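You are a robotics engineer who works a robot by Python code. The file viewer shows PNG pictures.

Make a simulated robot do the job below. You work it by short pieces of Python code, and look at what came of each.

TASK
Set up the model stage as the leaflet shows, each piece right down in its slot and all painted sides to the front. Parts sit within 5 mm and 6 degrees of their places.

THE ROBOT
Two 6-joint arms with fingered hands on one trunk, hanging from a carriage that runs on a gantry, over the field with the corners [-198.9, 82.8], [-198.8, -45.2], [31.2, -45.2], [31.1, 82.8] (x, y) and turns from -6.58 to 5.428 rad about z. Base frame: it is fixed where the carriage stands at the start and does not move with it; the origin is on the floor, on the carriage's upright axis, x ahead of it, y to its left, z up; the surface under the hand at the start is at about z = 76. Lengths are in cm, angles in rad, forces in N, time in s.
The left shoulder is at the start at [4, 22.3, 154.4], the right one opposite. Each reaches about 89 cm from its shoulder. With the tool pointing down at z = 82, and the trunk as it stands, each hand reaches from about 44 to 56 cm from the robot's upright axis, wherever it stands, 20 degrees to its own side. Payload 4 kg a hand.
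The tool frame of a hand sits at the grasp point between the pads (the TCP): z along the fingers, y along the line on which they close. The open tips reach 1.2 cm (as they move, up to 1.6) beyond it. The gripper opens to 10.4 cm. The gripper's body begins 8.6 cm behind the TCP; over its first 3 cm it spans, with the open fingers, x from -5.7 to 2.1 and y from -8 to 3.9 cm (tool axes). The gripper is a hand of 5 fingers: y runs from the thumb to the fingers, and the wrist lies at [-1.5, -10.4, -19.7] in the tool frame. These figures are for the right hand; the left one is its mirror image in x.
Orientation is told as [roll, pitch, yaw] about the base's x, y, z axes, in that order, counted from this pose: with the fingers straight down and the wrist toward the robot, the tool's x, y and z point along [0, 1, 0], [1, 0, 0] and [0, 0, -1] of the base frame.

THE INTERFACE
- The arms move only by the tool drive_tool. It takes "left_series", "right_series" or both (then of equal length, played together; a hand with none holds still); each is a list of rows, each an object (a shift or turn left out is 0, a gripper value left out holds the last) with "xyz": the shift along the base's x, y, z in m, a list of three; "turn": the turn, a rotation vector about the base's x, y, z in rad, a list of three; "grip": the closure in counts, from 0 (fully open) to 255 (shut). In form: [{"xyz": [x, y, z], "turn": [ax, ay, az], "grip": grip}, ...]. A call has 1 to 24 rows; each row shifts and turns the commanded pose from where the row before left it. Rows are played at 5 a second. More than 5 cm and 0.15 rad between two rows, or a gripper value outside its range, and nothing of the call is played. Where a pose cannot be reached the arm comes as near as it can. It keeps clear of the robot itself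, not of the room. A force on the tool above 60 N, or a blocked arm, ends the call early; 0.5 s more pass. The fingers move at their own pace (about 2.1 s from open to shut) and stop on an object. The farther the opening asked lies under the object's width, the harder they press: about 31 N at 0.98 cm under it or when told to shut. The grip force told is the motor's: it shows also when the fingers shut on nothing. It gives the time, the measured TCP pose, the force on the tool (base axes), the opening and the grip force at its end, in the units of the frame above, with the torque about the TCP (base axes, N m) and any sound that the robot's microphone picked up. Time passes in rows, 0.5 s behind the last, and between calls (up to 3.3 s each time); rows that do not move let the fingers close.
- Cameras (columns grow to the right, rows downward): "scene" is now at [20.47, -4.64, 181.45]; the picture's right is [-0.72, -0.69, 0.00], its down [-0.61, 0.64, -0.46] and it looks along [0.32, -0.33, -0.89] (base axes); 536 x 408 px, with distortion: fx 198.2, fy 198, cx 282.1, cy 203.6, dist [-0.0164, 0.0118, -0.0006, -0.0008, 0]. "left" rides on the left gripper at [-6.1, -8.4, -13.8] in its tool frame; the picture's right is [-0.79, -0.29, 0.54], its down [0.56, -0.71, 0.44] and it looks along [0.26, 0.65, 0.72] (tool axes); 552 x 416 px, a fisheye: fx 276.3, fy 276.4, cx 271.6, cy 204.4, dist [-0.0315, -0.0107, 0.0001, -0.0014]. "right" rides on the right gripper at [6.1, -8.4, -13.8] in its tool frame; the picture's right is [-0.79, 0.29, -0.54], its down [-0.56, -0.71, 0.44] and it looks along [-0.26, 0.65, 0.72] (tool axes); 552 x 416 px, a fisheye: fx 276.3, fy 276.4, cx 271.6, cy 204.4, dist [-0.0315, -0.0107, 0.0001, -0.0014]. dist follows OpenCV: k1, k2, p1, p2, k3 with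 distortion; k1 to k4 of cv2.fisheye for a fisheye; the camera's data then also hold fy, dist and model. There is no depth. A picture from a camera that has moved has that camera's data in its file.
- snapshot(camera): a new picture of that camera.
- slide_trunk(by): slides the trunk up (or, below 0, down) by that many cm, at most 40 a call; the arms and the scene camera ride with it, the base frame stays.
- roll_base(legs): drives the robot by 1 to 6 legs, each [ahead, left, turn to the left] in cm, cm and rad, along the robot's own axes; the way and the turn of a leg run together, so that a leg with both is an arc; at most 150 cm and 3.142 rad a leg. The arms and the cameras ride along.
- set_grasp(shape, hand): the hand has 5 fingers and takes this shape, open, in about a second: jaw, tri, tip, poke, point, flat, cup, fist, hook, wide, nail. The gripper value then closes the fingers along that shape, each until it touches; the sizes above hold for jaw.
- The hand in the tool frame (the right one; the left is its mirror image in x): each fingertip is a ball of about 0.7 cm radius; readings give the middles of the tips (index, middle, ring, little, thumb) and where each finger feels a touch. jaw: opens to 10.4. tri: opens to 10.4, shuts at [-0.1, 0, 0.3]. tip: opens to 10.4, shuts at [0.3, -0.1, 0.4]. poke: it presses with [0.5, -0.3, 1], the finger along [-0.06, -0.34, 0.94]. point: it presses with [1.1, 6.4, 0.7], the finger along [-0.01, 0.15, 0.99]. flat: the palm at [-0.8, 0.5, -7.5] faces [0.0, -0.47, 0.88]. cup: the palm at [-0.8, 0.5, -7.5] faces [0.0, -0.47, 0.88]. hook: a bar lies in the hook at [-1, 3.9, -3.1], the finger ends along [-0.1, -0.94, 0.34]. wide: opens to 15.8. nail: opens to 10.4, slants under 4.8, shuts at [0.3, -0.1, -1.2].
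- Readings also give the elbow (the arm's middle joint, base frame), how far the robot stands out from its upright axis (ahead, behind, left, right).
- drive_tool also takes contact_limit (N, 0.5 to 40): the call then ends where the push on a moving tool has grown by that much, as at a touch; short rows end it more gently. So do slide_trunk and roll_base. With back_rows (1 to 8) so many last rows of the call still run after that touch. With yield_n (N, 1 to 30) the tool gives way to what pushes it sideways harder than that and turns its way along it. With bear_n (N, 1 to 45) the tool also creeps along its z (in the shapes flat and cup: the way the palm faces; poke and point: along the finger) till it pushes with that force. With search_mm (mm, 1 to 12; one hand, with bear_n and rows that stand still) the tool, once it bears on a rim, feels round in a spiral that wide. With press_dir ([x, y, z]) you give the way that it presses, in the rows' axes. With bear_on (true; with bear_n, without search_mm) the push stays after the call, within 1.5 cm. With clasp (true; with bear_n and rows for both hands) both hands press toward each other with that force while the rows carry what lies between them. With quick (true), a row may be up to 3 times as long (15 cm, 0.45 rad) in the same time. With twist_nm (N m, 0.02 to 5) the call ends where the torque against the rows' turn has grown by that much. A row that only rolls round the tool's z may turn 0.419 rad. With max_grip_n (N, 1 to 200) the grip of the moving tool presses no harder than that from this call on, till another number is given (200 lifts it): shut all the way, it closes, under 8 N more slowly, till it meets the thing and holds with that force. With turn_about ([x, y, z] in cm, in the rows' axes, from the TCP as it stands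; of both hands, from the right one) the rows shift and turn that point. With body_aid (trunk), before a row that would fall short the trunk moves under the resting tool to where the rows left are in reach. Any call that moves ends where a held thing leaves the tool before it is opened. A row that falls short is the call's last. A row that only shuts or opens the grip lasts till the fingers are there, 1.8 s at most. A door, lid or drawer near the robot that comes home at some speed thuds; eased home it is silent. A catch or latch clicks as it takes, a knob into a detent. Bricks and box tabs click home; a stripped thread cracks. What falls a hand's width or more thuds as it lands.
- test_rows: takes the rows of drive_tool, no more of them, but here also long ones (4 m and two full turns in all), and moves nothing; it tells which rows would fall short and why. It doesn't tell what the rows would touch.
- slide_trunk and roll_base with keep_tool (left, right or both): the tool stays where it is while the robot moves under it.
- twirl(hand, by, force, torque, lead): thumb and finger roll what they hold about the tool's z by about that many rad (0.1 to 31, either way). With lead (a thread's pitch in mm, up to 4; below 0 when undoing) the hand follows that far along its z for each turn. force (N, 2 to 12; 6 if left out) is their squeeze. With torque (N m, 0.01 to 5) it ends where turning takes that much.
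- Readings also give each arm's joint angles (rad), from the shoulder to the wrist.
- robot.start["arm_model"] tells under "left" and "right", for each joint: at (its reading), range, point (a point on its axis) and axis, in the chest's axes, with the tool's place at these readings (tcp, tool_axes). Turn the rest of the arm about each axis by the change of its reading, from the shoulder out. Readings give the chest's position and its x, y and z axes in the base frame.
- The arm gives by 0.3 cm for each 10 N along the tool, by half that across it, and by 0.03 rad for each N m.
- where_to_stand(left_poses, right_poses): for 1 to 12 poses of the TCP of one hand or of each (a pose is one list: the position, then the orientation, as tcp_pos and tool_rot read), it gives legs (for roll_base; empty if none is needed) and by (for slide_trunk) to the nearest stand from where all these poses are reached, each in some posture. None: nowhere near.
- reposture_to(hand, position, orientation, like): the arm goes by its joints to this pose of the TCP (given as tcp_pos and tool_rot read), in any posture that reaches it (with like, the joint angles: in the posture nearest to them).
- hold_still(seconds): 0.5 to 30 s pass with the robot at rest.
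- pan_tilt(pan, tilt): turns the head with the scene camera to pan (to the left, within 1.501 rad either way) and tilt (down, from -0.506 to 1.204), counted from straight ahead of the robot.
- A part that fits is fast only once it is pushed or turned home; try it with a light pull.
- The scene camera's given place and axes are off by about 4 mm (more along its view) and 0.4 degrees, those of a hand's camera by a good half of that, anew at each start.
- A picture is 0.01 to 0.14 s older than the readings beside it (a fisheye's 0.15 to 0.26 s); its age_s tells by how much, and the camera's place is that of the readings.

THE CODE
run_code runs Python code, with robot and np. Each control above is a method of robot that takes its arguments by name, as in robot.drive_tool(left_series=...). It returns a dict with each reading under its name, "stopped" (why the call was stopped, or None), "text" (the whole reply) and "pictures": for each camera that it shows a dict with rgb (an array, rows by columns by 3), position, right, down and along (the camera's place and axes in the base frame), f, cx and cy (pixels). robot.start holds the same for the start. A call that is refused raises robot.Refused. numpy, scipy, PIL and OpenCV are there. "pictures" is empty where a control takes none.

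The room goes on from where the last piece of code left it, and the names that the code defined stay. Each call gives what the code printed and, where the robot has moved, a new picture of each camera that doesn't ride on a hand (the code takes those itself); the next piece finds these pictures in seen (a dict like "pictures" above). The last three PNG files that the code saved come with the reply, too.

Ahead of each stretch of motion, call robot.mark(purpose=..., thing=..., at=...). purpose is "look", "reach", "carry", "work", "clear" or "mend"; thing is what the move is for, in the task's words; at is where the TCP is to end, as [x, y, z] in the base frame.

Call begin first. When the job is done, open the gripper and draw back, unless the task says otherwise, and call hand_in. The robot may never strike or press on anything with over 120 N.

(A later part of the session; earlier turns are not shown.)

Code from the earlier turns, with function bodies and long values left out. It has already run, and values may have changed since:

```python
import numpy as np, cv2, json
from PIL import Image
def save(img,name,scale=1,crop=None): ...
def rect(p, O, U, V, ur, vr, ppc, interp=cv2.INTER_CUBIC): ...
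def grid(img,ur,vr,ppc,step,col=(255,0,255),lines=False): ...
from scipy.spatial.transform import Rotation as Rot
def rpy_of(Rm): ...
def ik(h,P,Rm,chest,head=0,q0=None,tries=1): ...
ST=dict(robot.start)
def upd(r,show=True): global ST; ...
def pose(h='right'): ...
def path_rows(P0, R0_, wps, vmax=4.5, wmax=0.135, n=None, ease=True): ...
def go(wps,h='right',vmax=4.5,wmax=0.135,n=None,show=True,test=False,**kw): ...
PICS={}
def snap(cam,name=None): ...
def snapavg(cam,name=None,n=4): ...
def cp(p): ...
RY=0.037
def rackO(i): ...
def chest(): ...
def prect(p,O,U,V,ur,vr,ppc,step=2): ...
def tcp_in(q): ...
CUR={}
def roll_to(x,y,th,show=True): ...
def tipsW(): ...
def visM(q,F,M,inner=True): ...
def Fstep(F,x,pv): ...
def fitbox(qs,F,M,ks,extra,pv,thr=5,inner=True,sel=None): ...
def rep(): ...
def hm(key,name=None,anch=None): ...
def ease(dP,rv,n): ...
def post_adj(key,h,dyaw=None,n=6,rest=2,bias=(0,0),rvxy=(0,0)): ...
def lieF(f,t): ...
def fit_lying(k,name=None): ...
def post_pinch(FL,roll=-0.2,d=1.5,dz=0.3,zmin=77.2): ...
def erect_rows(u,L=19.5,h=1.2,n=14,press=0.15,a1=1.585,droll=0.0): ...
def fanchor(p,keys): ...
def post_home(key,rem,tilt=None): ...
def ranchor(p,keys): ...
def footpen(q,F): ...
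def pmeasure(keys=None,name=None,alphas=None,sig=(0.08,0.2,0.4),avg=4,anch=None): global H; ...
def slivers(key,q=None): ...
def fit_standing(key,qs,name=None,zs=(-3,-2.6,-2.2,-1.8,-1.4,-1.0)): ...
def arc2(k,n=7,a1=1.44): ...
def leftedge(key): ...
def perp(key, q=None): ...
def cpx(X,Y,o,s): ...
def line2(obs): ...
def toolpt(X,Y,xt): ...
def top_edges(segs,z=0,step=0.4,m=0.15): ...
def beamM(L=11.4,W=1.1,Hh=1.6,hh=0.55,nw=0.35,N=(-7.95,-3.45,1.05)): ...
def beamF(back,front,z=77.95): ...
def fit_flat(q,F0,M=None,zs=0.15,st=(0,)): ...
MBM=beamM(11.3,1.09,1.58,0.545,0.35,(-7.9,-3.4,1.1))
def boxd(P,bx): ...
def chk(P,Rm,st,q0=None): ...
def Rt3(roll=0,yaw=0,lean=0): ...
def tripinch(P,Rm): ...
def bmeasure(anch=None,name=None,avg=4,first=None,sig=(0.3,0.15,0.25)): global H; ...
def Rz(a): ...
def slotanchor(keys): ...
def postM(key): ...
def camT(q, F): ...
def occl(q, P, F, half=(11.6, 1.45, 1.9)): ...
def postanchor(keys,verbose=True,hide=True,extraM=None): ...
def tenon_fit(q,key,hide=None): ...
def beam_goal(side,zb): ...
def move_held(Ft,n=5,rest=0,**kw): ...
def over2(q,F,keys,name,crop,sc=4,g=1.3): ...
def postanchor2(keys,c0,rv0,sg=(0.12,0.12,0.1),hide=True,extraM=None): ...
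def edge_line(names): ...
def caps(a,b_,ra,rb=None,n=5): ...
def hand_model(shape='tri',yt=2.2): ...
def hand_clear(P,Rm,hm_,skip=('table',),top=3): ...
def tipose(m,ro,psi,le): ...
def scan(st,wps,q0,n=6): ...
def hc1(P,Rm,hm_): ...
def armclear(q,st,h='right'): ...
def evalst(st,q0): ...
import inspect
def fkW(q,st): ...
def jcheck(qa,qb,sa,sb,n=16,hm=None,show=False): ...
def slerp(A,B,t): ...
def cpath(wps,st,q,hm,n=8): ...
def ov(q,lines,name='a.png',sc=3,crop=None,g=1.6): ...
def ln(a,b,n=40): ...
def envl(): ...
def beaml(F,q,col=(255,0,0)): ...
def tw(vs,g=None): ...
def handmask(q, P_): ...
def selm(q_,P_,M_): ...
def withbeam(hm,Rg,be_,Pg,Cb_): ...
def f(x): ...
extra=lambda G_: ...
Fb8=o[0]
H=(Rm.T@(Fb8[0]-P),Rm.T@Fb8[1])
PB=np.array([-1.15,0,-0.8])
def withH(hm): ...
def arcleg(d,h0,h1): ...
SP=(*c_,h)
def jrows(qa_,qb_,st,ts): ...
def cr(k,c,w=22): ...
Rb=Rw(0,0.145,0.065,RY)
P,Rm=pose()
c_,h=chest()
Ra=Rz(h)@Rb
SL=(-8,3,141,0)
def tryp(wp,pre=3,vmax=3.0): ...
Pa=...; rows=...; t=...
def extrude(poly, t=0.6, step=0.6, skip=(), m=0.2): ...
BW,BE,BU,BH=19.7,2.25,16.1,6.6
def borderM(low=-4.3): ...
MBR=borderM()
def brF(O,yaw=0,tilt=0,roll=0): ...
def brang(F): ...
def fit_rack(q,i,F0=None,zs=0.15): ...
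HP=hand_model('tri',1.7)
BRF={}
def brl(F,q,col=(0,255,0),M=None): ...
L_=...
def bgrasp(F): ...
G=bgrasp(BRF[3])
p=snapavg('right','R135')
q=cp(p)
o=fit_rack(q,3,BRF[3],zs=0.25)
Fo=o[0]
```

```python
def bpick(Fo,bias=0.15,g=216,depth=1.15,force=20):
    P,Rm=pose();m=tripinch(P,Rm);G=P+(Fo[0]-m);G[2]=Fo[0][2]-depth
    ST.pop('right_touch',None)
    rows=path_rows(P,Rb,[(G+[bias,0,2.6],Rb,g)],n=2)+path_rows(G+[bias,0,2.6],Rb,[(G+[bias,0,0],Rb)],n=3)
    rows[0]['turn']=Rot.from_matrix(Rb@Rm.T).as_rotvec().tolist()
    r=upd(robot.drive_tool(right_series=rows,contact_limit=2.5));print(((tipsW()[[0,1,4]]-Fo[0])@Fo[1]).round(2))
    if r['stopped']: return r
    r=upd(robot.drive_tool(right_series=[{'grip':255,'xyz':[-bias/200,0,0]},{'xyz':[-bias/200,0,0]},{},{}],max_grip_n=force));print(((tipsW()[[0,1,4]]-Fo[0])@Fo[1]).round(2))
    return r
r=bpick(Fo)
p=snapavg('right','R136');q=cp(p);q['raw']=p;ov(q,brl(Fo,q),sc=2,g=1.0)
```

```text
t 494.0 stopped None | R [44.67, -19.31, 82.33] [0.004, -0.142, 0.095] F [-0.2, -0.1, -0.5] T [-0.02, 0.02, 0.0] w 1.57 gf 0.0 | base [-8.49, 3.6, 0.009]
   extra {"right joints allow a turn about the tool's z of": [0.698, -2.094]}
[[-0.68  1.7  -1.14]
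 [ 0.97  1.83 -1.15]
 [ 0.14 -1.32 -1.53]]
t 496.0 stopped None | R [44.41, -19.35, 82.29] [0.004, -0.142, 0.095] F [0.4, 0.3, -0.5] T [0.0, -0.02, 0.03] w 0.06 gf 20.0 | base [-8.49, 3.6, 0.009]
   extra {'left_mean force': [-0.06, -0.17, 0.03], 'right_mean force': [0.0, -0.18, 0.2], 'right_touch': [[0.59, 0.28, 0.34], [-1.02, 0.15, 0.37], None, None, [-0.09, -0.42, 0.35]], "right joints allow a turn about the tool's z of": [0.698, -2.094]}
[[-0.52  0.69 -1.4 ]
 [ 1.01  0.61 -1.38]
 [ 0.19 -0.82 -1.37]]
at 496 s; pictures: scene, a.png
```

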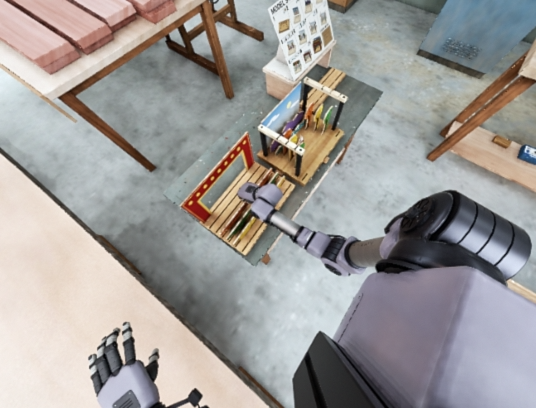

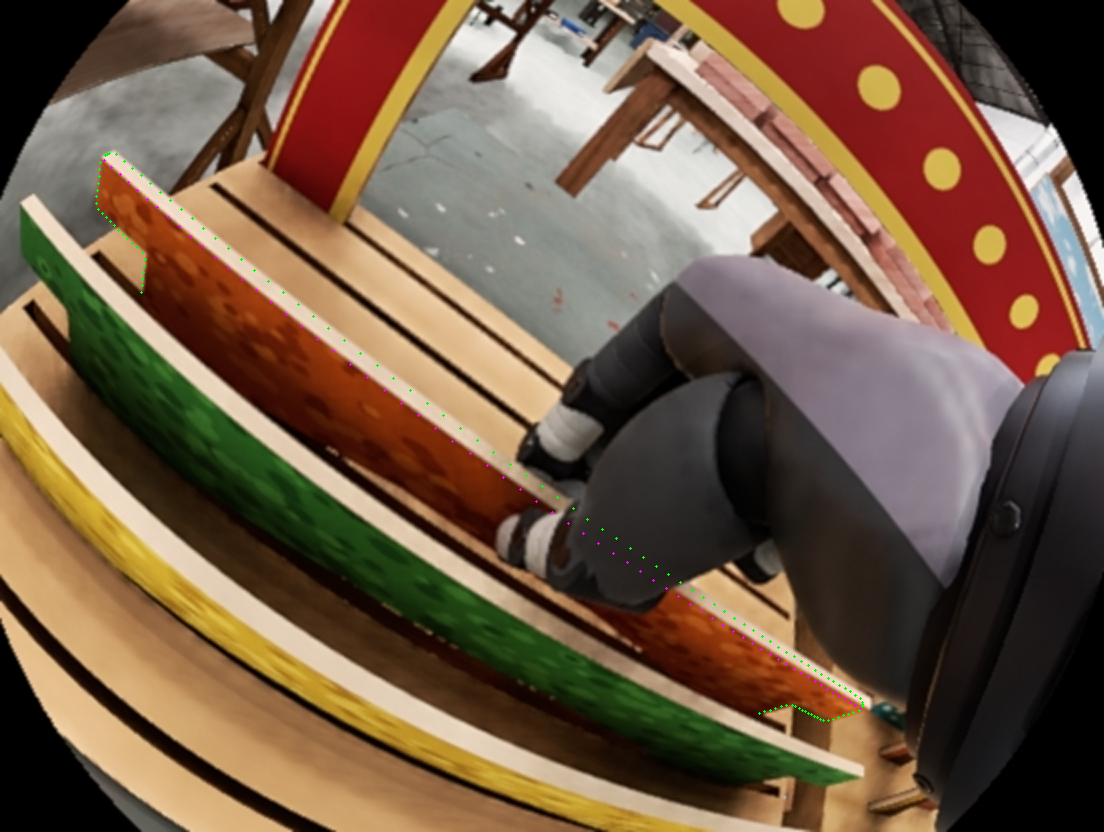

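```python
def brmeasure(anch=None,name=None,avg=4,M=None,sig=(0.3,0.08,0.25),verbose=True,rs=0.06):
    global H,HP
    M=MBR if M is None else M;HP=hand_model('tri',0.8)
    p=snapavg('right',name,avg);q=anch(p) if anch else cp(p);q['raw']=p;P,Rm=tcp_in(q);m=tripinch(P,Rm)
    F0=(P+Rm@H[0],Rm@H[1])
    extra=lambda G_:np.r_[(G_[1].T@(m-G_[0])-PB)/np.array(sig),Rot.from_matrix(G_[1]@F0[1].T).as_rotvec()/rs]
    st_=[Fstep(F0,np.r_[0,0,0,v],PB) for v in[(0,0,0),(0,0,.025),(0,0,-.025),(.03,0,0),(-.03,0,0),(0,.06,0),(0,-.06,0)]]
    o=max((fitbox([q],G_,M,(6,3,2,2),extra,PB,thr=6,sel=lambda q_,P_,M_:~handmask(q_,P_)) for G_ in st_),key=lambda o:o[1]);F=o[0]
    H=(Rm.T@(F[0]-P),Rm.T@F[1]);CUR.update(q=q,F=F,P=P,R=Rm,p=p)
    e=F[0]+np.array([[-17.8,0,-BE],[17.8,0,-BE]])@F[1].T
    if verbose: print('border n',o[3],'score',round(o[1]),'med',round(float(o[2]),2),'ears',e.round(2).tolist(),'yaw,tilt,roll',brang(F).round(3),'pinch',(F[1].T@(m-F[0])).round(2))
    return F
P,Rm=pose();H=(Rm.T@(Fo[0]-P),Rm.T@Fo[1]);PB=np.array([0.2,-0.08,-1.4])
robot.mark(purpose='carry',thing='orange border',at=[45.0,-63.0,100.4])
r=go([(P+[0,0,2.4],Rm)],n=3,contact_limit=8)
if not r['stopped']:
    r=go([(np.r_[P[0]+0.3,P[1]-0.4,107.8],Rz(-RY)@Rm)],vmax=4.5)
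    F=brmeasure(name='R137');q=CUR['q']
    ov(q,brl(F,q),sc=2,g=1.0);Image.fromarray(prect(q,F[0]-0.3*F[1][:,1],F[1][:,0],F[1][:,2],(-21,21),(-8,1),28,1)).save('b.png')
```

```text
t 497.3 stopped None | R [44.37, -19.31, 84.73] [0.004, -0.142, 0.095] F [0.2, 0.1, -0.4] T [-0.02, -0.01, 0.01] w 0.05 gf 19.7 | base [-8.49, 3.6, 0.009]
   extra {'right_touch': [[0.57, 0.26, 0.37], [-1.01, 0.16, 0.31], None, None, [-0.12, -0.35, 0.26]], "right joints allow a turn about the tool's z of": [0.524, -2.618]}
t 499.3 stopped None | R [44.72, -19.56, 107.76] [0.003, -0.147, 0.062] F [0.3, -0.3, -0.2] T [0.0, 0.01, -0.01] w 0.05 gf 19.9 | base [-8.49, 3.6, 0.009]
   extra {'right_touch': [[0.61, 0.27, 0.4], [-1.08, 0.17, 0.33], None, None, [-0.02, -0.35, 0.31]], "right joints allow a turn about the tool's z of": [0.0, -1.571]}
border n 145 score 127 med 0.09 ears [[44.88, -1.98, 106.58], [44.79, -37.57, 107.13]] yaw,tilt,roll [-0.    0.03 -0.02] pinch [-0.06 -0.11 -1.65]
at 499 s; pictures: scene, a.png, b.png
```

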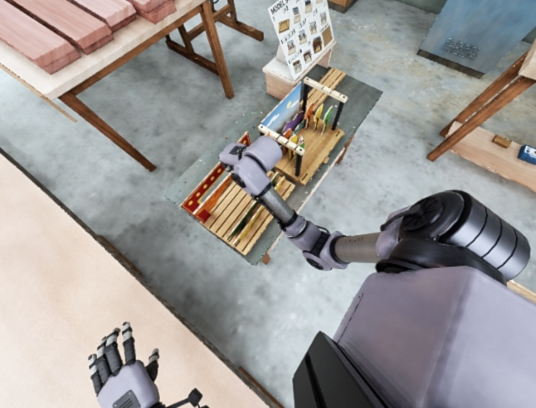

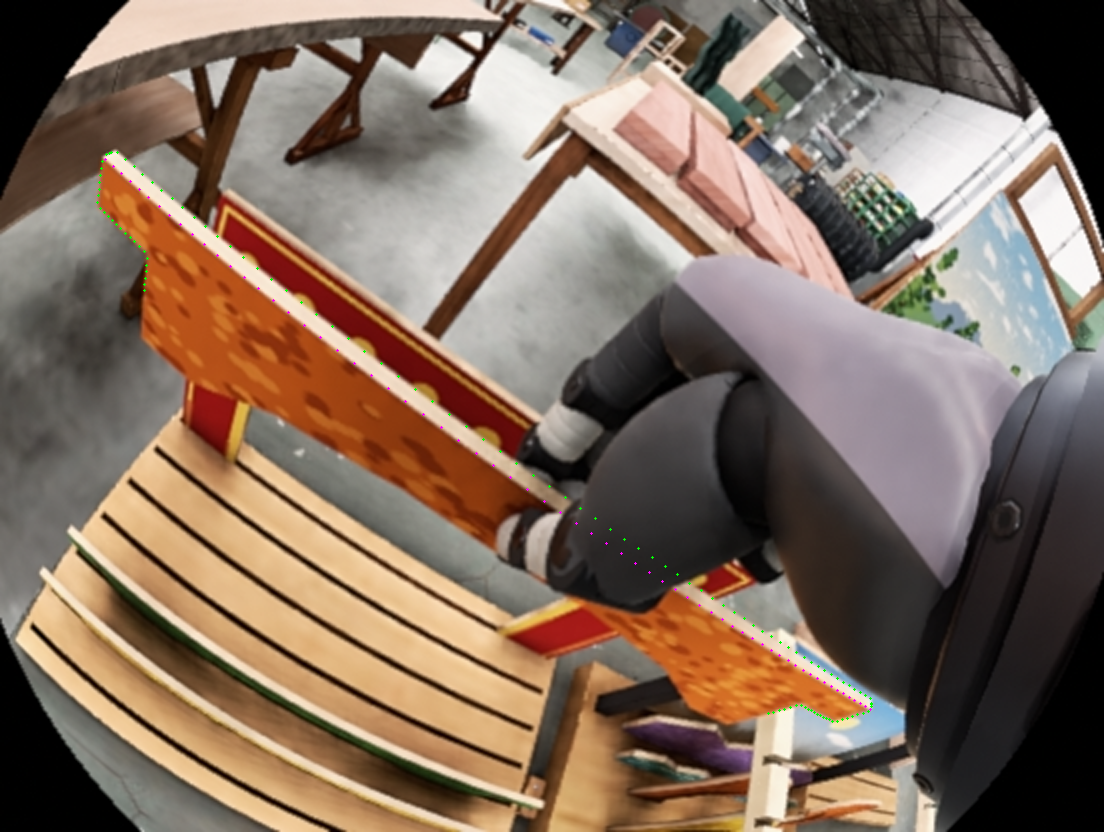

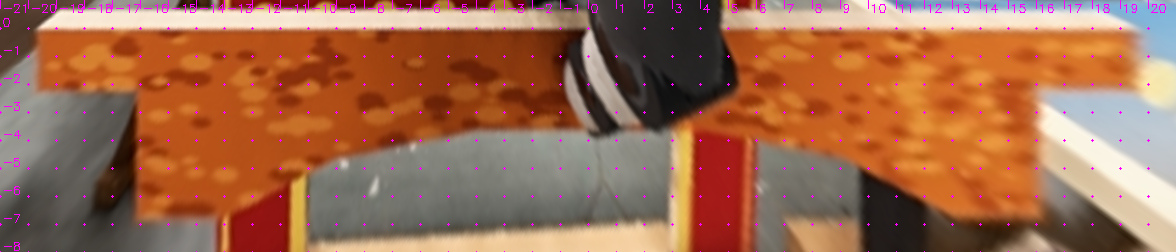

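```python
BW,BE,BU,BH=19.65,2.2,16.15,6.75
MBR0=MBR
MBF=extrude([(BW,0),(-BW,0),(-BW,-BE),(-BU,-BE),(-BU,-BH),(-13.1,-BH),(-9,-4.7),(-4,-3.6),(4,-3.6),(9,-4.7),(13.1,-BH),(BU,-BH),(BU,-BE),(BW,-BE)],skip=(5,6,8,9))
MBR=borderM()
c_,h=chest();r=roll_to(c_[0]+0.1,c_[1]-43.2,h)
p=snapavg('right','R138');q=cp(p);q['raw']=p;P,Rm=pose();F=(P+Rm@H[0],Rm@H[1])
BM={'L':beam_goal('L',98.57),'R':beam_goal('R',98.57)}
ov(q,brl(F,q,M=MBF)+beaml(BM['L'],q)+beaml(BM['R'],q),sc=2,g=1.0);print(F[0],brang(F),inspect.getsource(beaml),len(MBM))
```

```text
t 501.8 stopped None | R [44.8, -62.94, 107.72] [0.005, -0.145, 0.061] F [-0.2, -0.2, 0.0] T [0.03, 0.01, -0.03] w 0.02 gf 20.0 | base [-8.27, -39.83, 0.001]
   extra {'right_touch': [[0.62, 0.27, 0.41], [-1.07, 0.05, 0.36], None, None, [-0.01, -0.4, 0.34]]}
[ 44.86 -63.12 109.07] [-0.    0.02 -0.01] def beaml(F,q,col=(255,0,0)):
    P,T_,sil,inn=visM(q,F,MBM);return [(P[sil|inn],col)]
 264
at 502 s; pictures: scene, a.png
```

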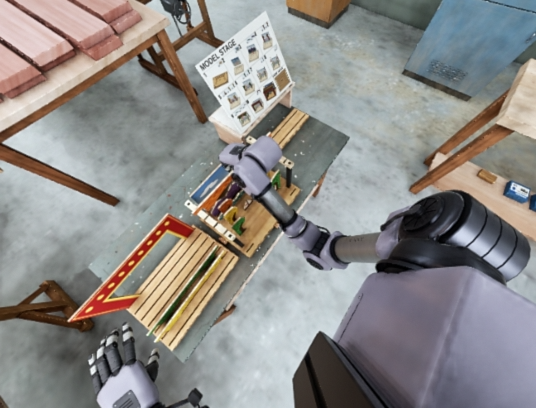

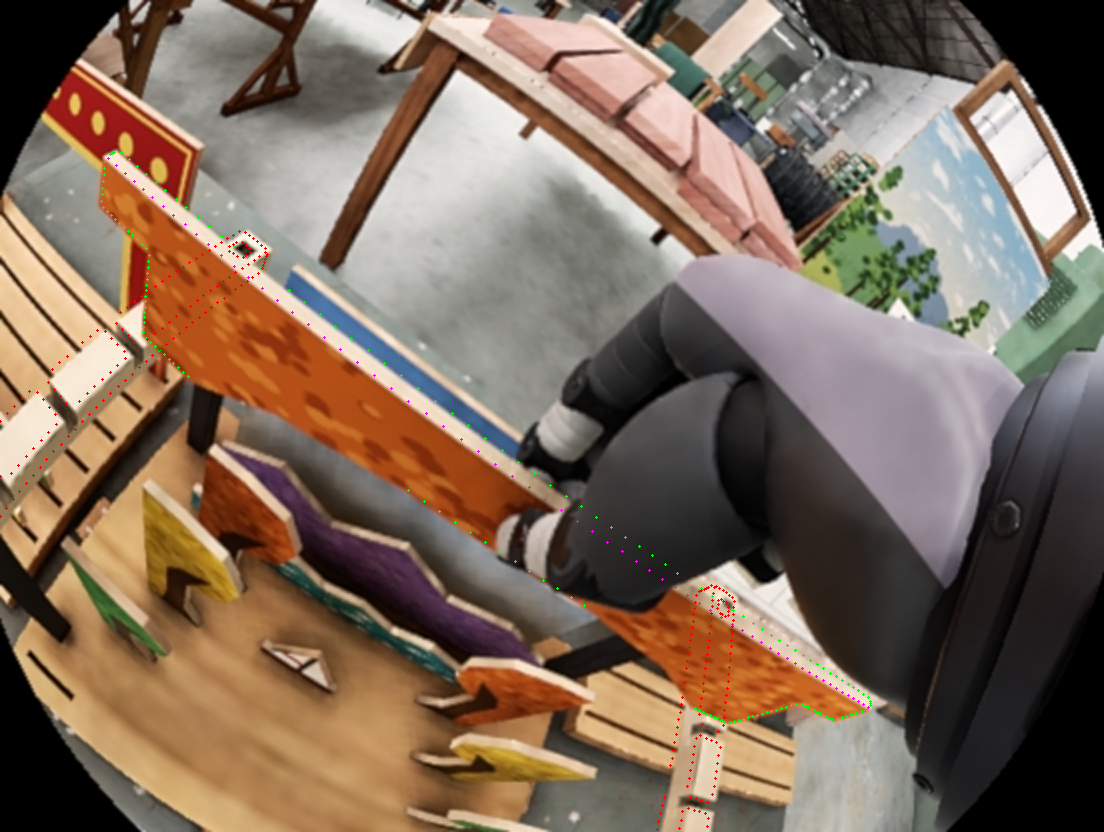

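```python
ims=[]
for k,Fk in(('R125',Fb8),):
    q_=cp(k);sgn=1 if (q_['position']-Fk[0])@Fk[1][:,1]>0 else -1
    ims.append(prect(q_,Fk[0]+sgn*1.1*Fk[1][:,1],-Fk[1][:,0],Fk[1][:,2],(-4,4),(-2,1),130,0.5))
    ims.append(prect(q_,Fk[0],-Fk[1][:,0],-sgn*Fk[1][:,1],(-4,4),(-1.5,1.5),130,0.5))
Image.fromarray(np.vstack(ims)).save('a.png')
print(MBM[(abs(MBM[:,4])>0.5)&(abs(MBM[:,0])<9)][:,:3].round(2)[::3].tolist())
ims=[]
for k in('R133','R138'):
    q_=cp(k)
    for sd in('R','L'):
        Fk=BM[sd];ims.append(prect(q_,Fk[0],Fk[1][:,0],Fk[1][:,1],(-12,4),(-2,2),70,1))
Image.fromarray(np.vstack(ims)).save('b.png')
```

```text
[[-8.25, -0.74, 0.0], [-8.25, 0.74, 0.0], [-7.55, 0.25, 0.0], [-3.75, -0.25, 0.0], [-3.05, -0.74, 0.0], [-3.05, 0.74, 0.0], [0.75, 0.25, 0.0], [1.45, -0.25, 0.0]]
at 502 s; pictures: a.png, b.png
```

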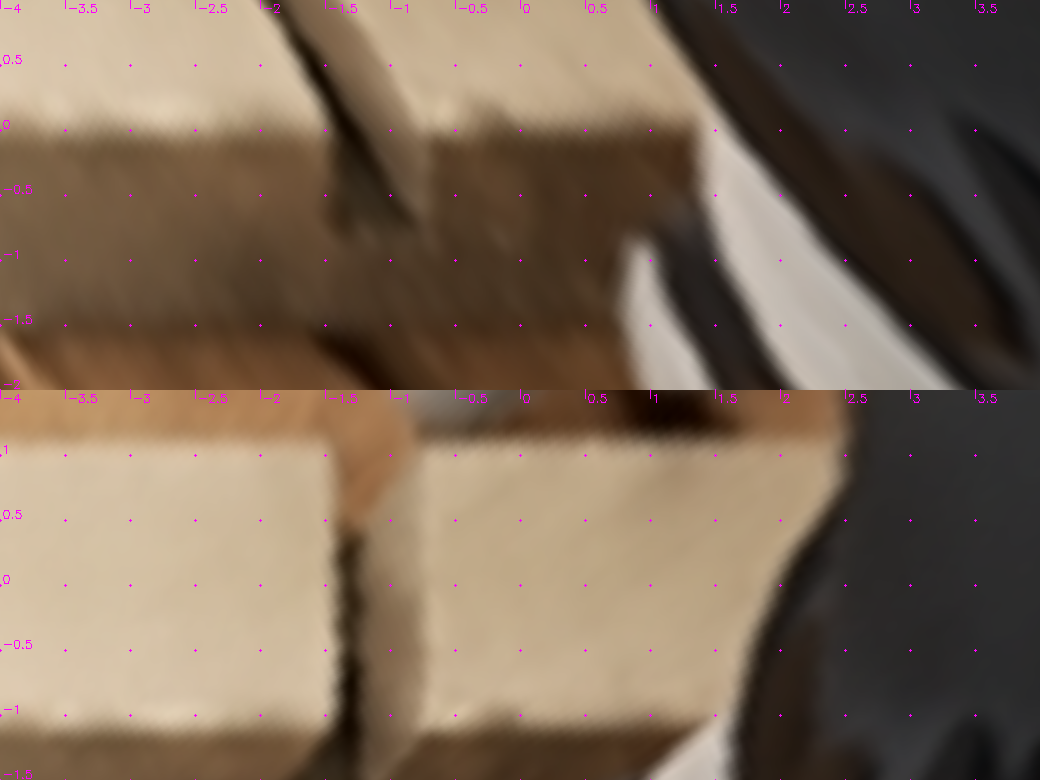

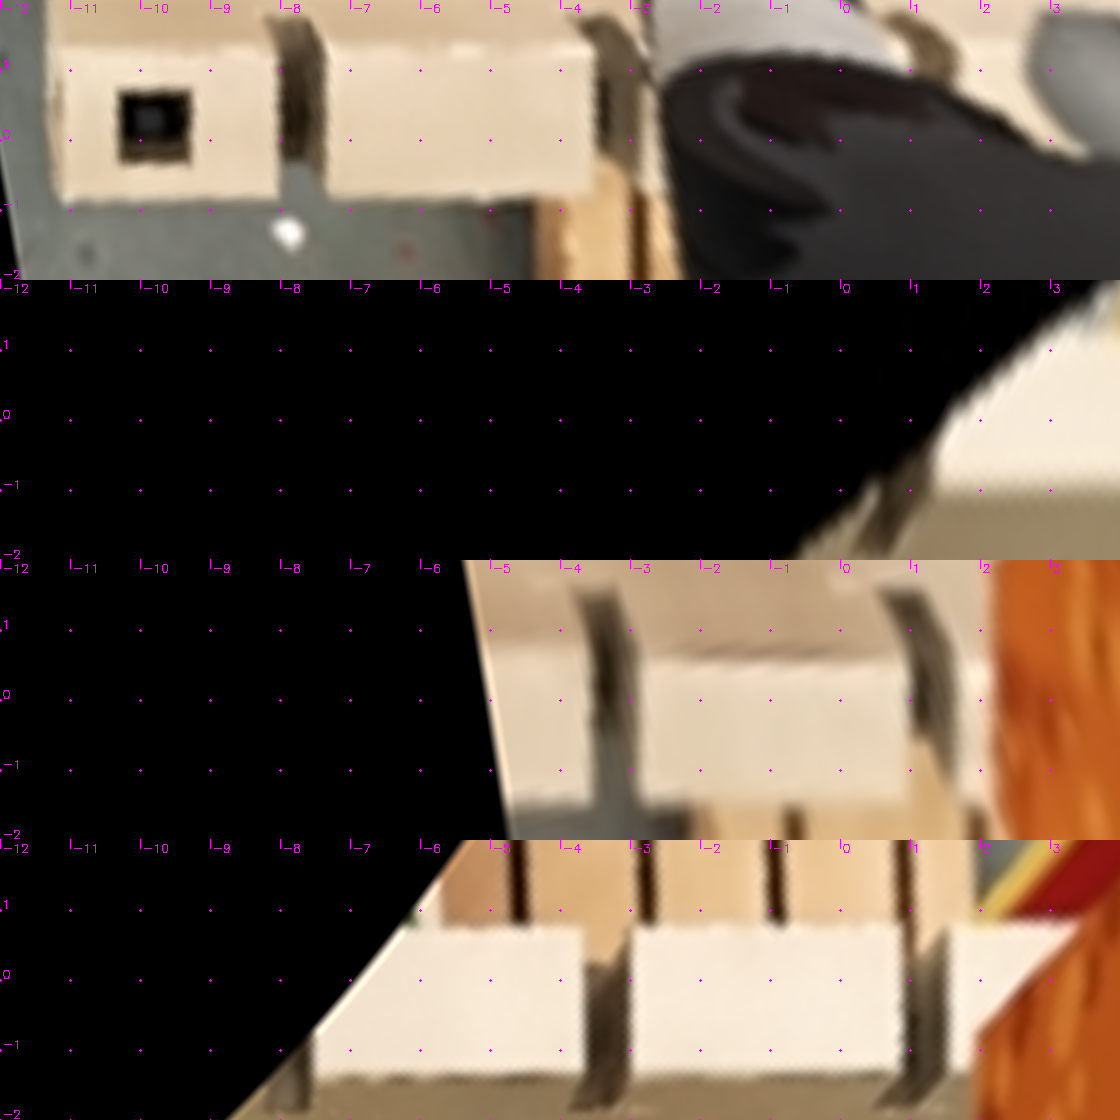

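```python
NU=[-7.9,-3.4,1.1]
def beam_model():
    poly=[(11.3,0)]
    for c in NU[::-1]: poly+=[(c+.35,0),(c+.35,-.8),(c-.35,-.8),(c-.35,0)]
    poly+=[(-11.3,0),(-11.3,-1.6),(11.3,-1.6)]
    M=extrude(poly,t=2.2,step=0.7,skip=(1,2,3,5,6,7,9,10,11),m=0.3);M=M[abs(M[:,4])<0.5]
    E=[]
    for c in NU:
        for s_ in(-1,1):
            for y in np.linspace(-.75,.75,6): E.append([c+s_*.35,y,0,0,1,0,0,0,1,-s_,0,0])
    for s_ in(-1,1):
        for y in np.linspace(-.75,.75,4): E.append([s_*11.3,y,0,0,1,0,0,0,1,s_,0,0])
        for y in np.linspace(-.3,.3,3):
            for t in(-1,1): E.append([s_*10+t*.55,y,0,0,1,0,0,0,1,-t,0,0]);E.append([s_*10+y,t*.55,0,1,0,0,0,0,1,0,-t,0])
    return np.vstack([M,E])
MB2=beam_model()
def toW(F,M): return np.c_[F[0]+M[:,:3]@F[1].T,M[:,3:6]@F[1].T,M[:,6:9]@F[1].T,M[:,9:12]@F[1].T]
BPOLY=np.array([(BW,0),(-BW,0),(-BW,-BE),(-BU,-BE),(-BU,-BH),(-13.1,-BH),(-9,-4.7),(-4,-3.6),(4,-3.6),(9,-4.7),(13.1,-BH),(BU,-BH),(BU,-BE),(BW,-BE)],np.float32)
def polyocc(q,P_,F,poly,mg=0.3):
    o=F[1].T@(q['position']-F[0]);d=(P_-q['position'])@F[1];out=np.zeros(len(P_),bool)
    for y in(-0.3,0.3):
        t=(y-o[1])/d[:,1];X=o+d*t[:,None]
        out|=np.array([0<tt<1.02 and cv2.pointPolygonTest(poly,(float(x[0]),float(x[2])),True)>-mg for x,tt in zip(X,t)])
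    return out
HUNG=[]
def beamanchor(Fheld=None,verbose=True,poly=None,posts=True):
    M=np.vstack([toW(BM[s_],MB2) for s_ in 'LR'])
    def f(p):
        q=cp(p);q['raw']=p;C=q['position'];P,Rm=p['tcp'];Fb=(P+Rm@H[0],Rm@H[1])
        extra=lambda G_:np.r_[(G_[0]+G_[1]@C-C)/np.array([.3,.4,.2]),Rot.from_matrix(G_[1]).as_rotvec()/0.008]
        def sel(q_,P_,M_):
            ok=~polyocc(q_,P_,Fb,BPOLY if poly is None else poly)&~handmask(q_,P_)
            for Fh in HUNG: ok&=~polyocc(q_,P_,Fh,BPOLY)
            return ok
        o=max((fitbox([q],(np.array(d,float),np.eye(3)),M,(5,3,2,2),extra,C,thr=5,sel=sel) for d in[(0,0,0),(.25,0,0),(-.25,0,0),(0,.35,0),(0,-.35,0)]),key=lambda o:o[1])
        G_=o[0];q2=camT(q,G_)
        if verbose: print('beams n',o[3],'score',round(o[1]),'med',round(float(o[2]),2),'cam shift',(q2['position']-C).round(2),'mrad',(Rot.from_matrix(G_[1]).as_rotvec()*1000).round(1))
        return q2
    return f
def bml(q,col=(255,0,0)):
    out=[]
    for s_ in 'LR':
        P,T_,sil,inn=visM(q,BM[s_],MB2);out.append((P[sil|inn],col))
    return out
def two(q,L_,cl,cr_,name='a.png',sc=7,g=1.0):
    ov(q,L_,'t1.png',sc,cl,g);ov(q,L_,'t2.png',sc,cr_,g);a,b_=np.array(Image.open('t1.png')),np.array(Image.open('t2.png'));os.remove('t1.png');os.remove('t2.png');Image.fromarray(np.hstack([a,b_])).save(name)
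import os
MBR=MBF;PB=np.array([0.0,-0.1,-1.6])
F=brmeasure(beamanchor(),name='R139');q=CUR['q']
two(q,brl(F,q)+bml(q),(0,130,110,270),(320,276,440,416),sc=5)
def notch(i,s_): return BM[s_][0]+NU[i]*BM[s_][1][:,0]
print(notch(2,'L'),notch(2,'R'))
```

```text
beams n 155 score 100 med 0.17 cam shift [0.11 0.34 0.06] mrad [ -0.6 -10.8   2.7]
border n 186 score 152 med 0.1 ears [[44.73, -45.14, 106.71], [44.68, -80.73, 107.04]] yaw,tilt,roll [-0.    0.02 -0.01] pinch [-0.21  0.02 -1.78]
[ 44.97 -45.2  100.17] [ 44.95 -80.81 100.17]
at 502 s; pictures: a.png
```

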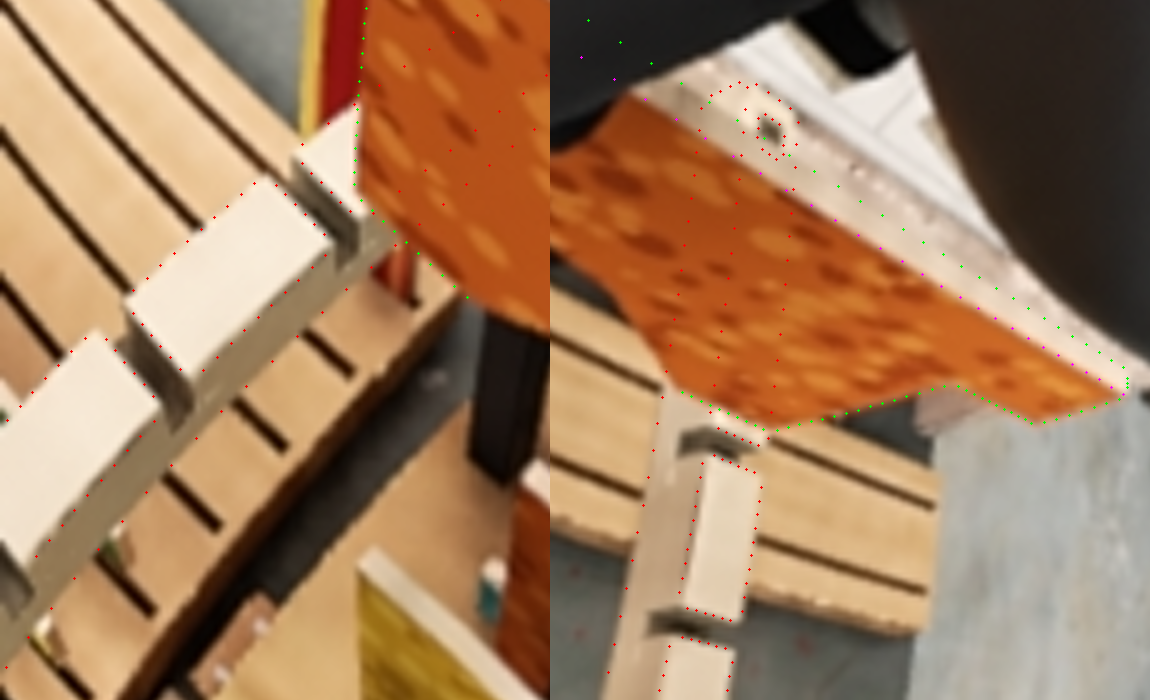

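```python
def bgoal(i,h,tilt=0.0):
    a,b_=notch(i,'L'),notch(i,'R');c=(a+b_)/2;yaw=np.arctan2((b_-a)[0],-(b_-a)[1]);return brF(c+[0,0,h+BE]+np.array([-np.sin(tilt)*BE,0,0]),yaw,tilt,0)
r=move_held(bgoal(2,0.8,tilt=brang(F)[1]*0.6),n=6,rest=1,contact_limit=3)
F=brmeasure(beamanchor(),name='R140');q=CUR['q']
two(q,brl(F,q)+bml(q),(20,70,100,160),(370,320,450,410),sc=8)
```

```text
t 504.6 stopped None | R [45.03, -62.8, 101.81] [0.012, -0.139, 0.059] F [0.1, -0.2, -0.9] T [0.02, -0.04, -0.02] w 0.02 gf 20.4 | base [-8.27, -39.78, 0.001]
   extra {'right_touch': [[0.54, 0.29, 0.39], [-0.97, 0.11, 0.3], None, None, [0.03, -0.37, 0.26]], "right joints allow a turn about the tool's z of": [0.175, -1.745]}
beams n 152 score 89 med 0.21 cam shift [0.04 0.06 0.34] mrad [ -2.  -11.1   4.6]
border n 187 score 155 med 0.08 ears [[45.35, -45.27, 101.17], [44.45, -80.85, 101.04]] yaw,tilt,roll [-0.03  0.03  0.  ] pinch [-0.2  -0.01 -1.65]
at 505 s; pictures: scene, a.png
```

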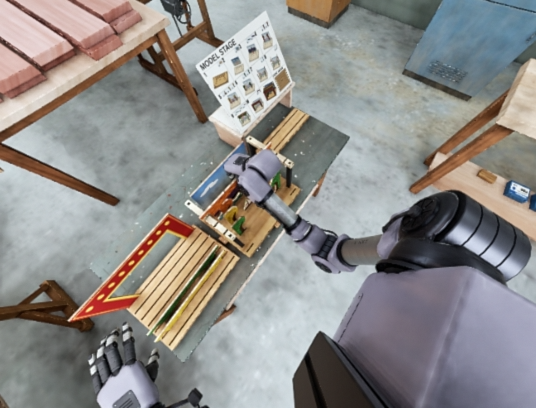

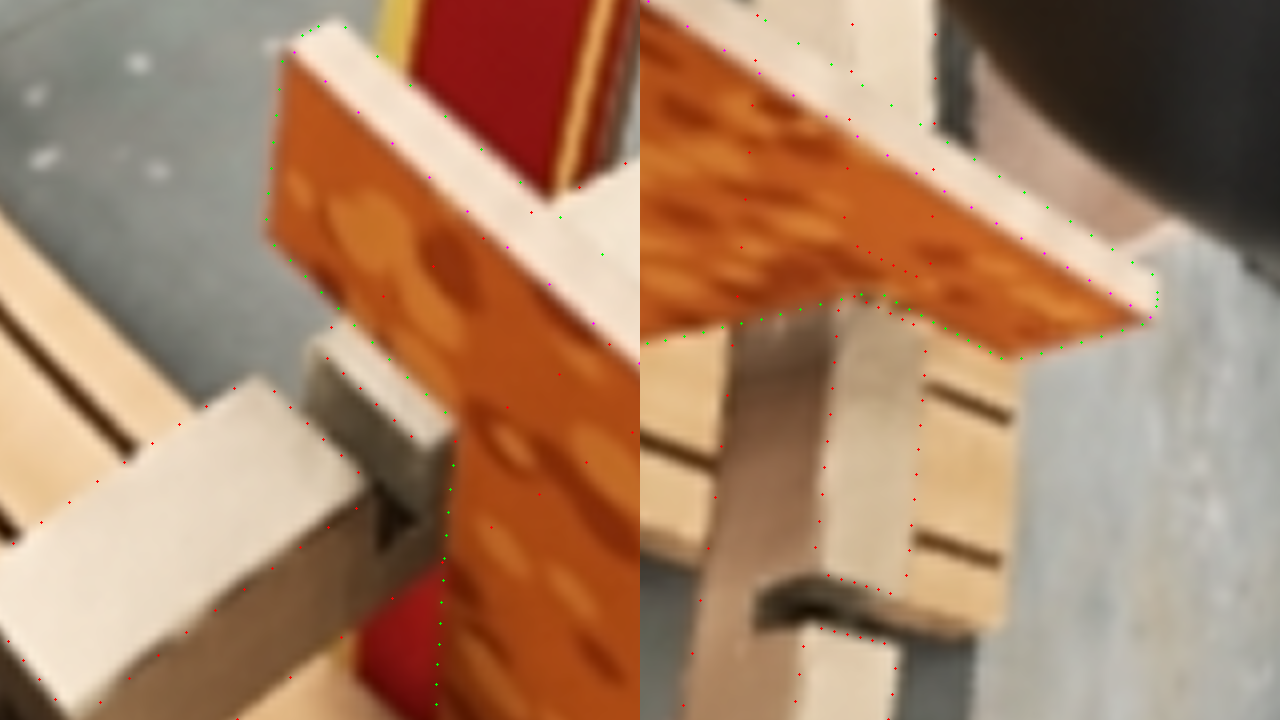

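```python
def quick(n=5,M=None):
    out=[]
    for i in range(n):
        p=snap('right');q=cp(p);q['raw']=p;P,Rm=p['tcp'];F0=(P+Rm@H[0],Rm@H[1])
        extra=lambda G_:np.r_[((G_[0]+G_[1]@PB)-(F0[0]+F0[1]@PB))/0.05,Rot.from_matrix(G_[1]@F0[1].T).as_rotvec()/np.array([.02,.03,.05])]
        o=fitbox([q],F0,M if M is not None else MBR,(6,3,2,2),extra,PB,thr=6,sel=lambda q_,P_,M_:~handmask(q_,P_));out.append(brang(o[0]))
    return np.array(out)
np.set_printoptions(precision=3,suppress=True)
print(quick(6));print(ST['t'],ST['right_fingertips'])
```

```text
[[-0.021  0.045  0.002]
 [-0.021  0.045  0.002]
 [-0.021  0.045  0.002]
 [-0.021  0.045  0.002]
 [-0.021  0.045  0.002]
 [-0.021  0.045  0.002]]
504.6 [[0.55, 0.73, 0.46], [-1.0, 0.61, 0.33], [-2.69, -0.38, -6.66], [-4.32, -0.72, -6.99], [0.03, -0.84, 0.32]]
at 505 s; pictures: none, as the robot has not moved
```

```python
r=move_held(bgoal(2,0.6,tilt=0.02),n=4,rest=3,max_grip_n=8)
F=brmeasure(beamanchor(),name='R141');q=CUR['q']
two(q,brl(F,q)+bml(q),(20,70,100,160),(370,320,450,410),sc=8)
def earview(q,F,i,name='b.png'):
    ims=[]
    for s_ in 'LR':
        c=notch(i,s_);a=rect(q,c,[0,-1,0],[1,0,0],(-2.4,2.4),(-1.6,2.0),120);ims.append(grid(a,(-2.4,2.4),(-1.6,2.0),120,0.5) if False else a.copy())
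        for v in(-.35,.35):
            for u in np.linspace(-1.1,1.1,8): cv2.circle(ims[-1],(int((u+2.4)*120),int((2.0-v)*120)),2,(255,0,0),-1)
        e=F[0]+np.array([[(-17.8 if s_=='L' else 17.8)+u,-0.3,-BE] for u in np.linspace(-1.1,1.1,8)])@F[1].T;C=q['position'];e=C+(e-C)*((c[2]-C[2])/(e[:,2]-C[2]))[:,None]
        for w in e: cv2.circle(ims[-1],(int((-(w[1]-c[1])+2.4)*120),int((2.0-(w[0]-c[0]))*120)),2,(0,255,0),-1)
    Image.fromarray(np.hstack(ims)).save(name)
earview(q,F,2)
```

```text
t 506.5 stopped None | R [45.14, -62.77, 101.53] [0.015, -0.127, 0.084] F [-0.2, 0.2, 0.6] T [-0.01, -0.01, 0.0] w 0.03 gf 8.0 | base [-8.28, -39.78, 0.001]
   extra {'left_mean force': [-0.09, -0.17, -0.11], 'right_mean force': [-0.16, -0.16, -0.53], 'right_touch': [[0.49, 0.13, 0.36], [-0.94, 0.14, 0.43], None, None, [-0.02, -0.53, 0.25]], "right joints allow a turn about the tool's z of": [0.175, -1.745]}
beams n 156 score 96 med 0.2 cam shift [ 0.16 -0.03  0.07] mrad [ -4.  -10.2   3.2]
border n 115 score 35 med 0.56 ears [[45.41, -44.74, 99.96], [45.1, -80.32, 101.11]] yaw,tilt,roll [-0.008  0.03  -0.032] pinch [ 0.4  -0.19 -1.67]
at 507 s; pictures: scene, a.png, b.png
```

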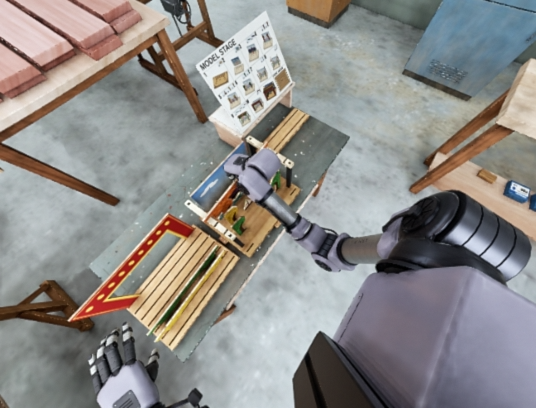

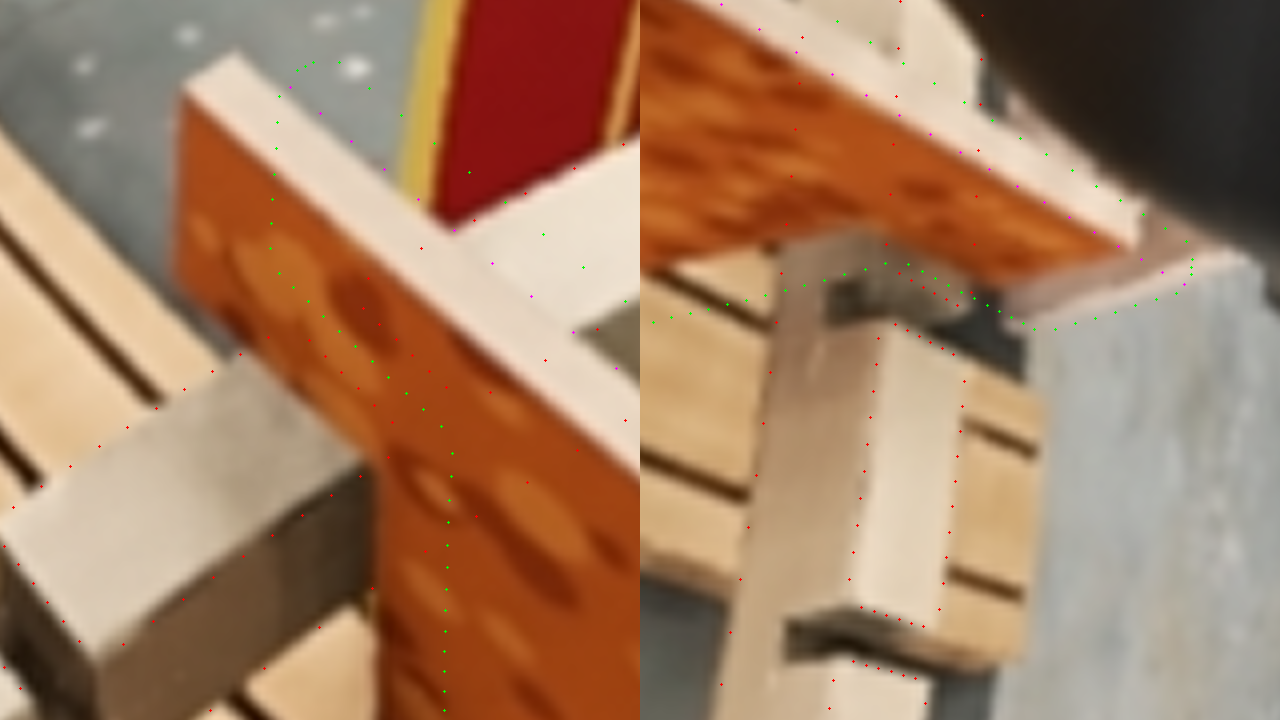

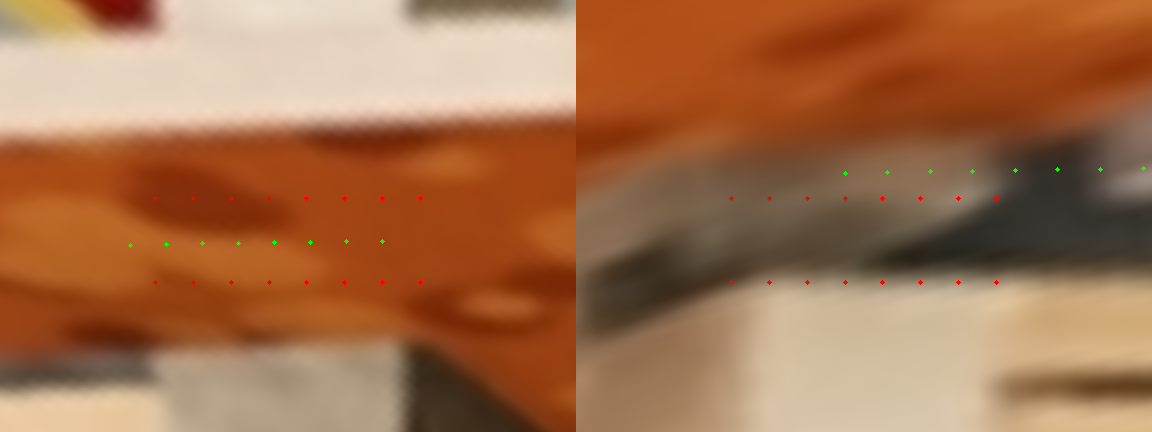

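```python
def brmeasure(anch=None,name=None,avg=4,M=None,sig=(0.3,0.08,0.25),verbose=True,rs=0.08,yaws=(0,.025,-.025,.05,-.05,.08,-.08),p=None):
    global H,HP
    M=MBR if M is None else M;HP=hand_model('tri',0.8)
    p=p or snapavg('right',name,avg);q=cp(p);q['raw']=p;P,Rm=tcp_in(q);m=tripinch(P,Rm)
    F0=(P+Rm@H[0],Rm@H[1]);F0=(m-F0[1]@PB,F0[1])
    extra=lambda G_:np.r_[(G_[1].T@(m-G_[0])-PB)/np.array(sig),Rot.from_matrix(G_[1]@F0[1].T).as_rotvec()/rs]
    st_=[Fstep(F0,np.r_[0,0,0,v],PB) for v in[(0,0,y) for y in yaws]+[(.03,0,0),(-.03,0,0),(0,.06,0),(0,-.06,0)]]
    o=max((fitbox([q],G_,M,(7,4,2,2),extra,PB,thr=6,sel=lambda q_,P_,M_:~handmask(q_,P_)) for G_ in st_),key=lambda o:o[1]);F=o[0]
    H=(Rm.T@(F[0]-P),Rm.T@F[1])
    if anch: q=anch(p);q['raw']=p;P,Rm=tcp_in(q);m=tripinch(P,Rm);F=(P+Rm@H[0],Rm@H[1])
    CUR.update(q=q,F=F,P=P,R=Rm,p=p)
    e=F[0]+np.array([[-17.8,0,-BE],[17.8,0,-BE]])@F[1].T
    if verbose: print('border n',o[3],'score',round(o[1]),'med',round(float(o[2]),2),'ears',e.round(2).tolist(),'yaw,tilt,roll',brang(F).round(3),'pinch',(F[1].T@(m-F[0])).round(2),'yaw in hand',round(float(brang(F)[0]-rpy_of(Rm)[2]),3))
    return F
Pq,Rq=pose();H=(H[0],Rq.T@brF([0,0,0],0.03,0.02,0)[1])
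F=brmeasure(beamanchor(),p=PICS['R141']);q=CUR['q']
two(q,brl(F,q)+bml(q),(20,70,100,160),(370,320,450,410),sc=8);earview(q,F,2);print(ST['right_fingertips'])
```

```text
beams n 156 score 95 med 0.21 cam shift [ 0.15 -0.01  0.06] mrad [-3.4 -9.6  3.4]
border n 179 score 147 med 0.09 ears [[43.87, -45.28, 100.93], [46.1, -80.81, 100.14]] yaw,tilt,roll [0.061 0.047 0.022] pinch [-0.14  0.1  -1.67] yaw in hand -0.019
[[0.56, 0.65, 0.39], [-0.99, 0.59, 0.38], [-2.69, -0.38, -6.66], [-4.32, -0.72, -6.99], [-0.05, -0.95, 0.37]]
at 507 s; pictures: a.png, b.png
```

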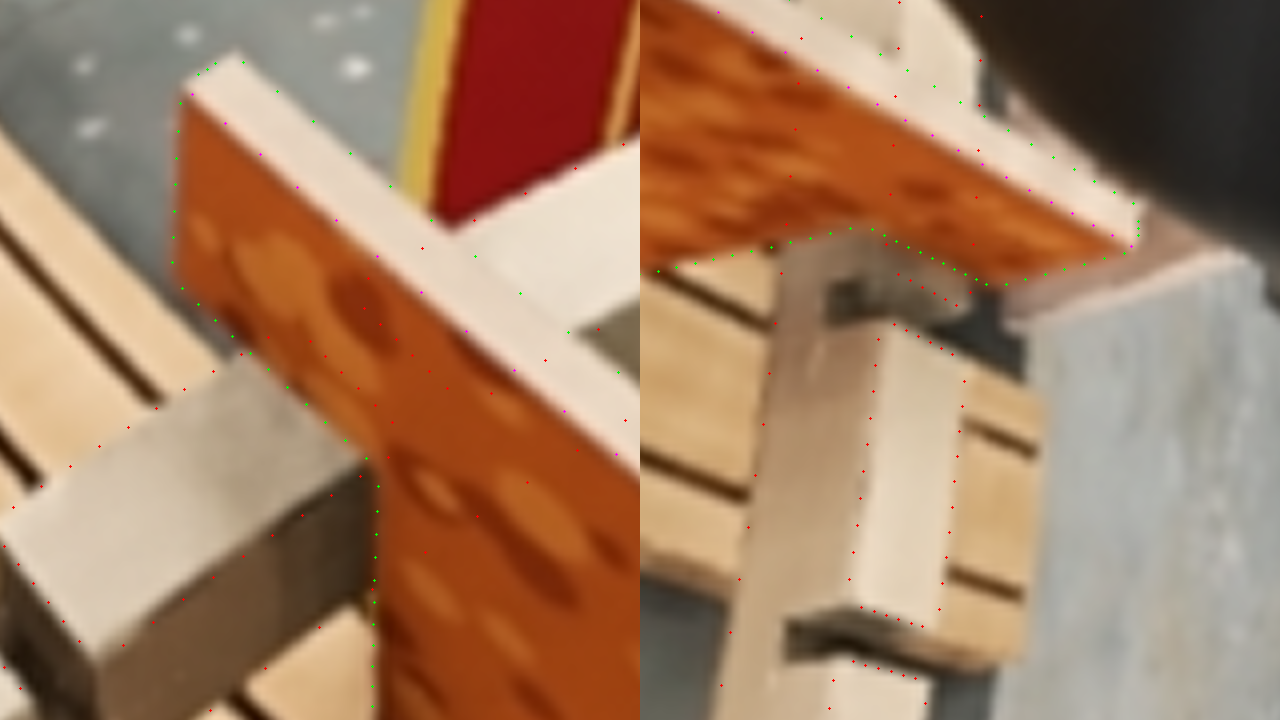

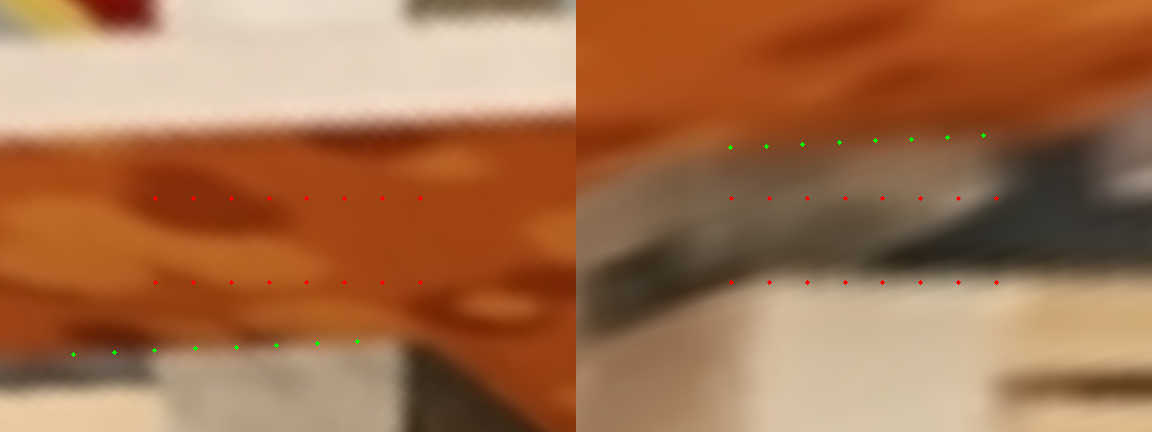

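```python
r=move_held(bgoal(2,0.65,tilt=0.03),n=5,rest=2)
F=brmeasure(beamanchor(),name='R142');q=CUR['q']
two(q,brl(F,q)+bml(q),(20,70,100,160),(370,320,450,410),sc=8);earview(q,F,2);print(ST['right_fingertips'])
```

```text
t 508.0 stopped None | R [44.99, -62.75, 101.87] [-0.005, -0.104, 0.024] F [-0.7, -0.4, -0.7] T [-0.03, -0.01, 0.0] w 0.13 gf 8.2 | base [-8.28, -39.78, 0.001]
   extra {'left_mean force': [0.13, -0.04, 0.11], 'right_mean force': [0.38, 0.18, -0.45], 'right_touch': [[0.61, 0.2, 0.26], [-0.96, 0.06, 0.46], None, None, [0.05, -0.51, 0.32]], "right joints allow a turn about the tool's z of": [0.175, -1.745]}
beams n 151 score 99 med 0.17 cam shift [0.05 0.05 0.07] mrad [-2.2 -9.4  2.5]
border n 181 score 154 med 0.08 ears [[45.05, -45.33, 100.97], [44.76, -80.95, 100.62]] yaw,tilt,roll [-0.009  0.026  0.01 ] pinch [-0.31 -0.11 -1.55] yaw in hand -0.03
[[0.56, 0.65, 0.39], [-0.99, 0.59, 0.38], [-2.69, -0.38, -6.66], [-4.32, -0.72, -6.99], [-0.05, -0.95, 0.37]]
at 508 s; pictures: scene, a.png, b.png
```

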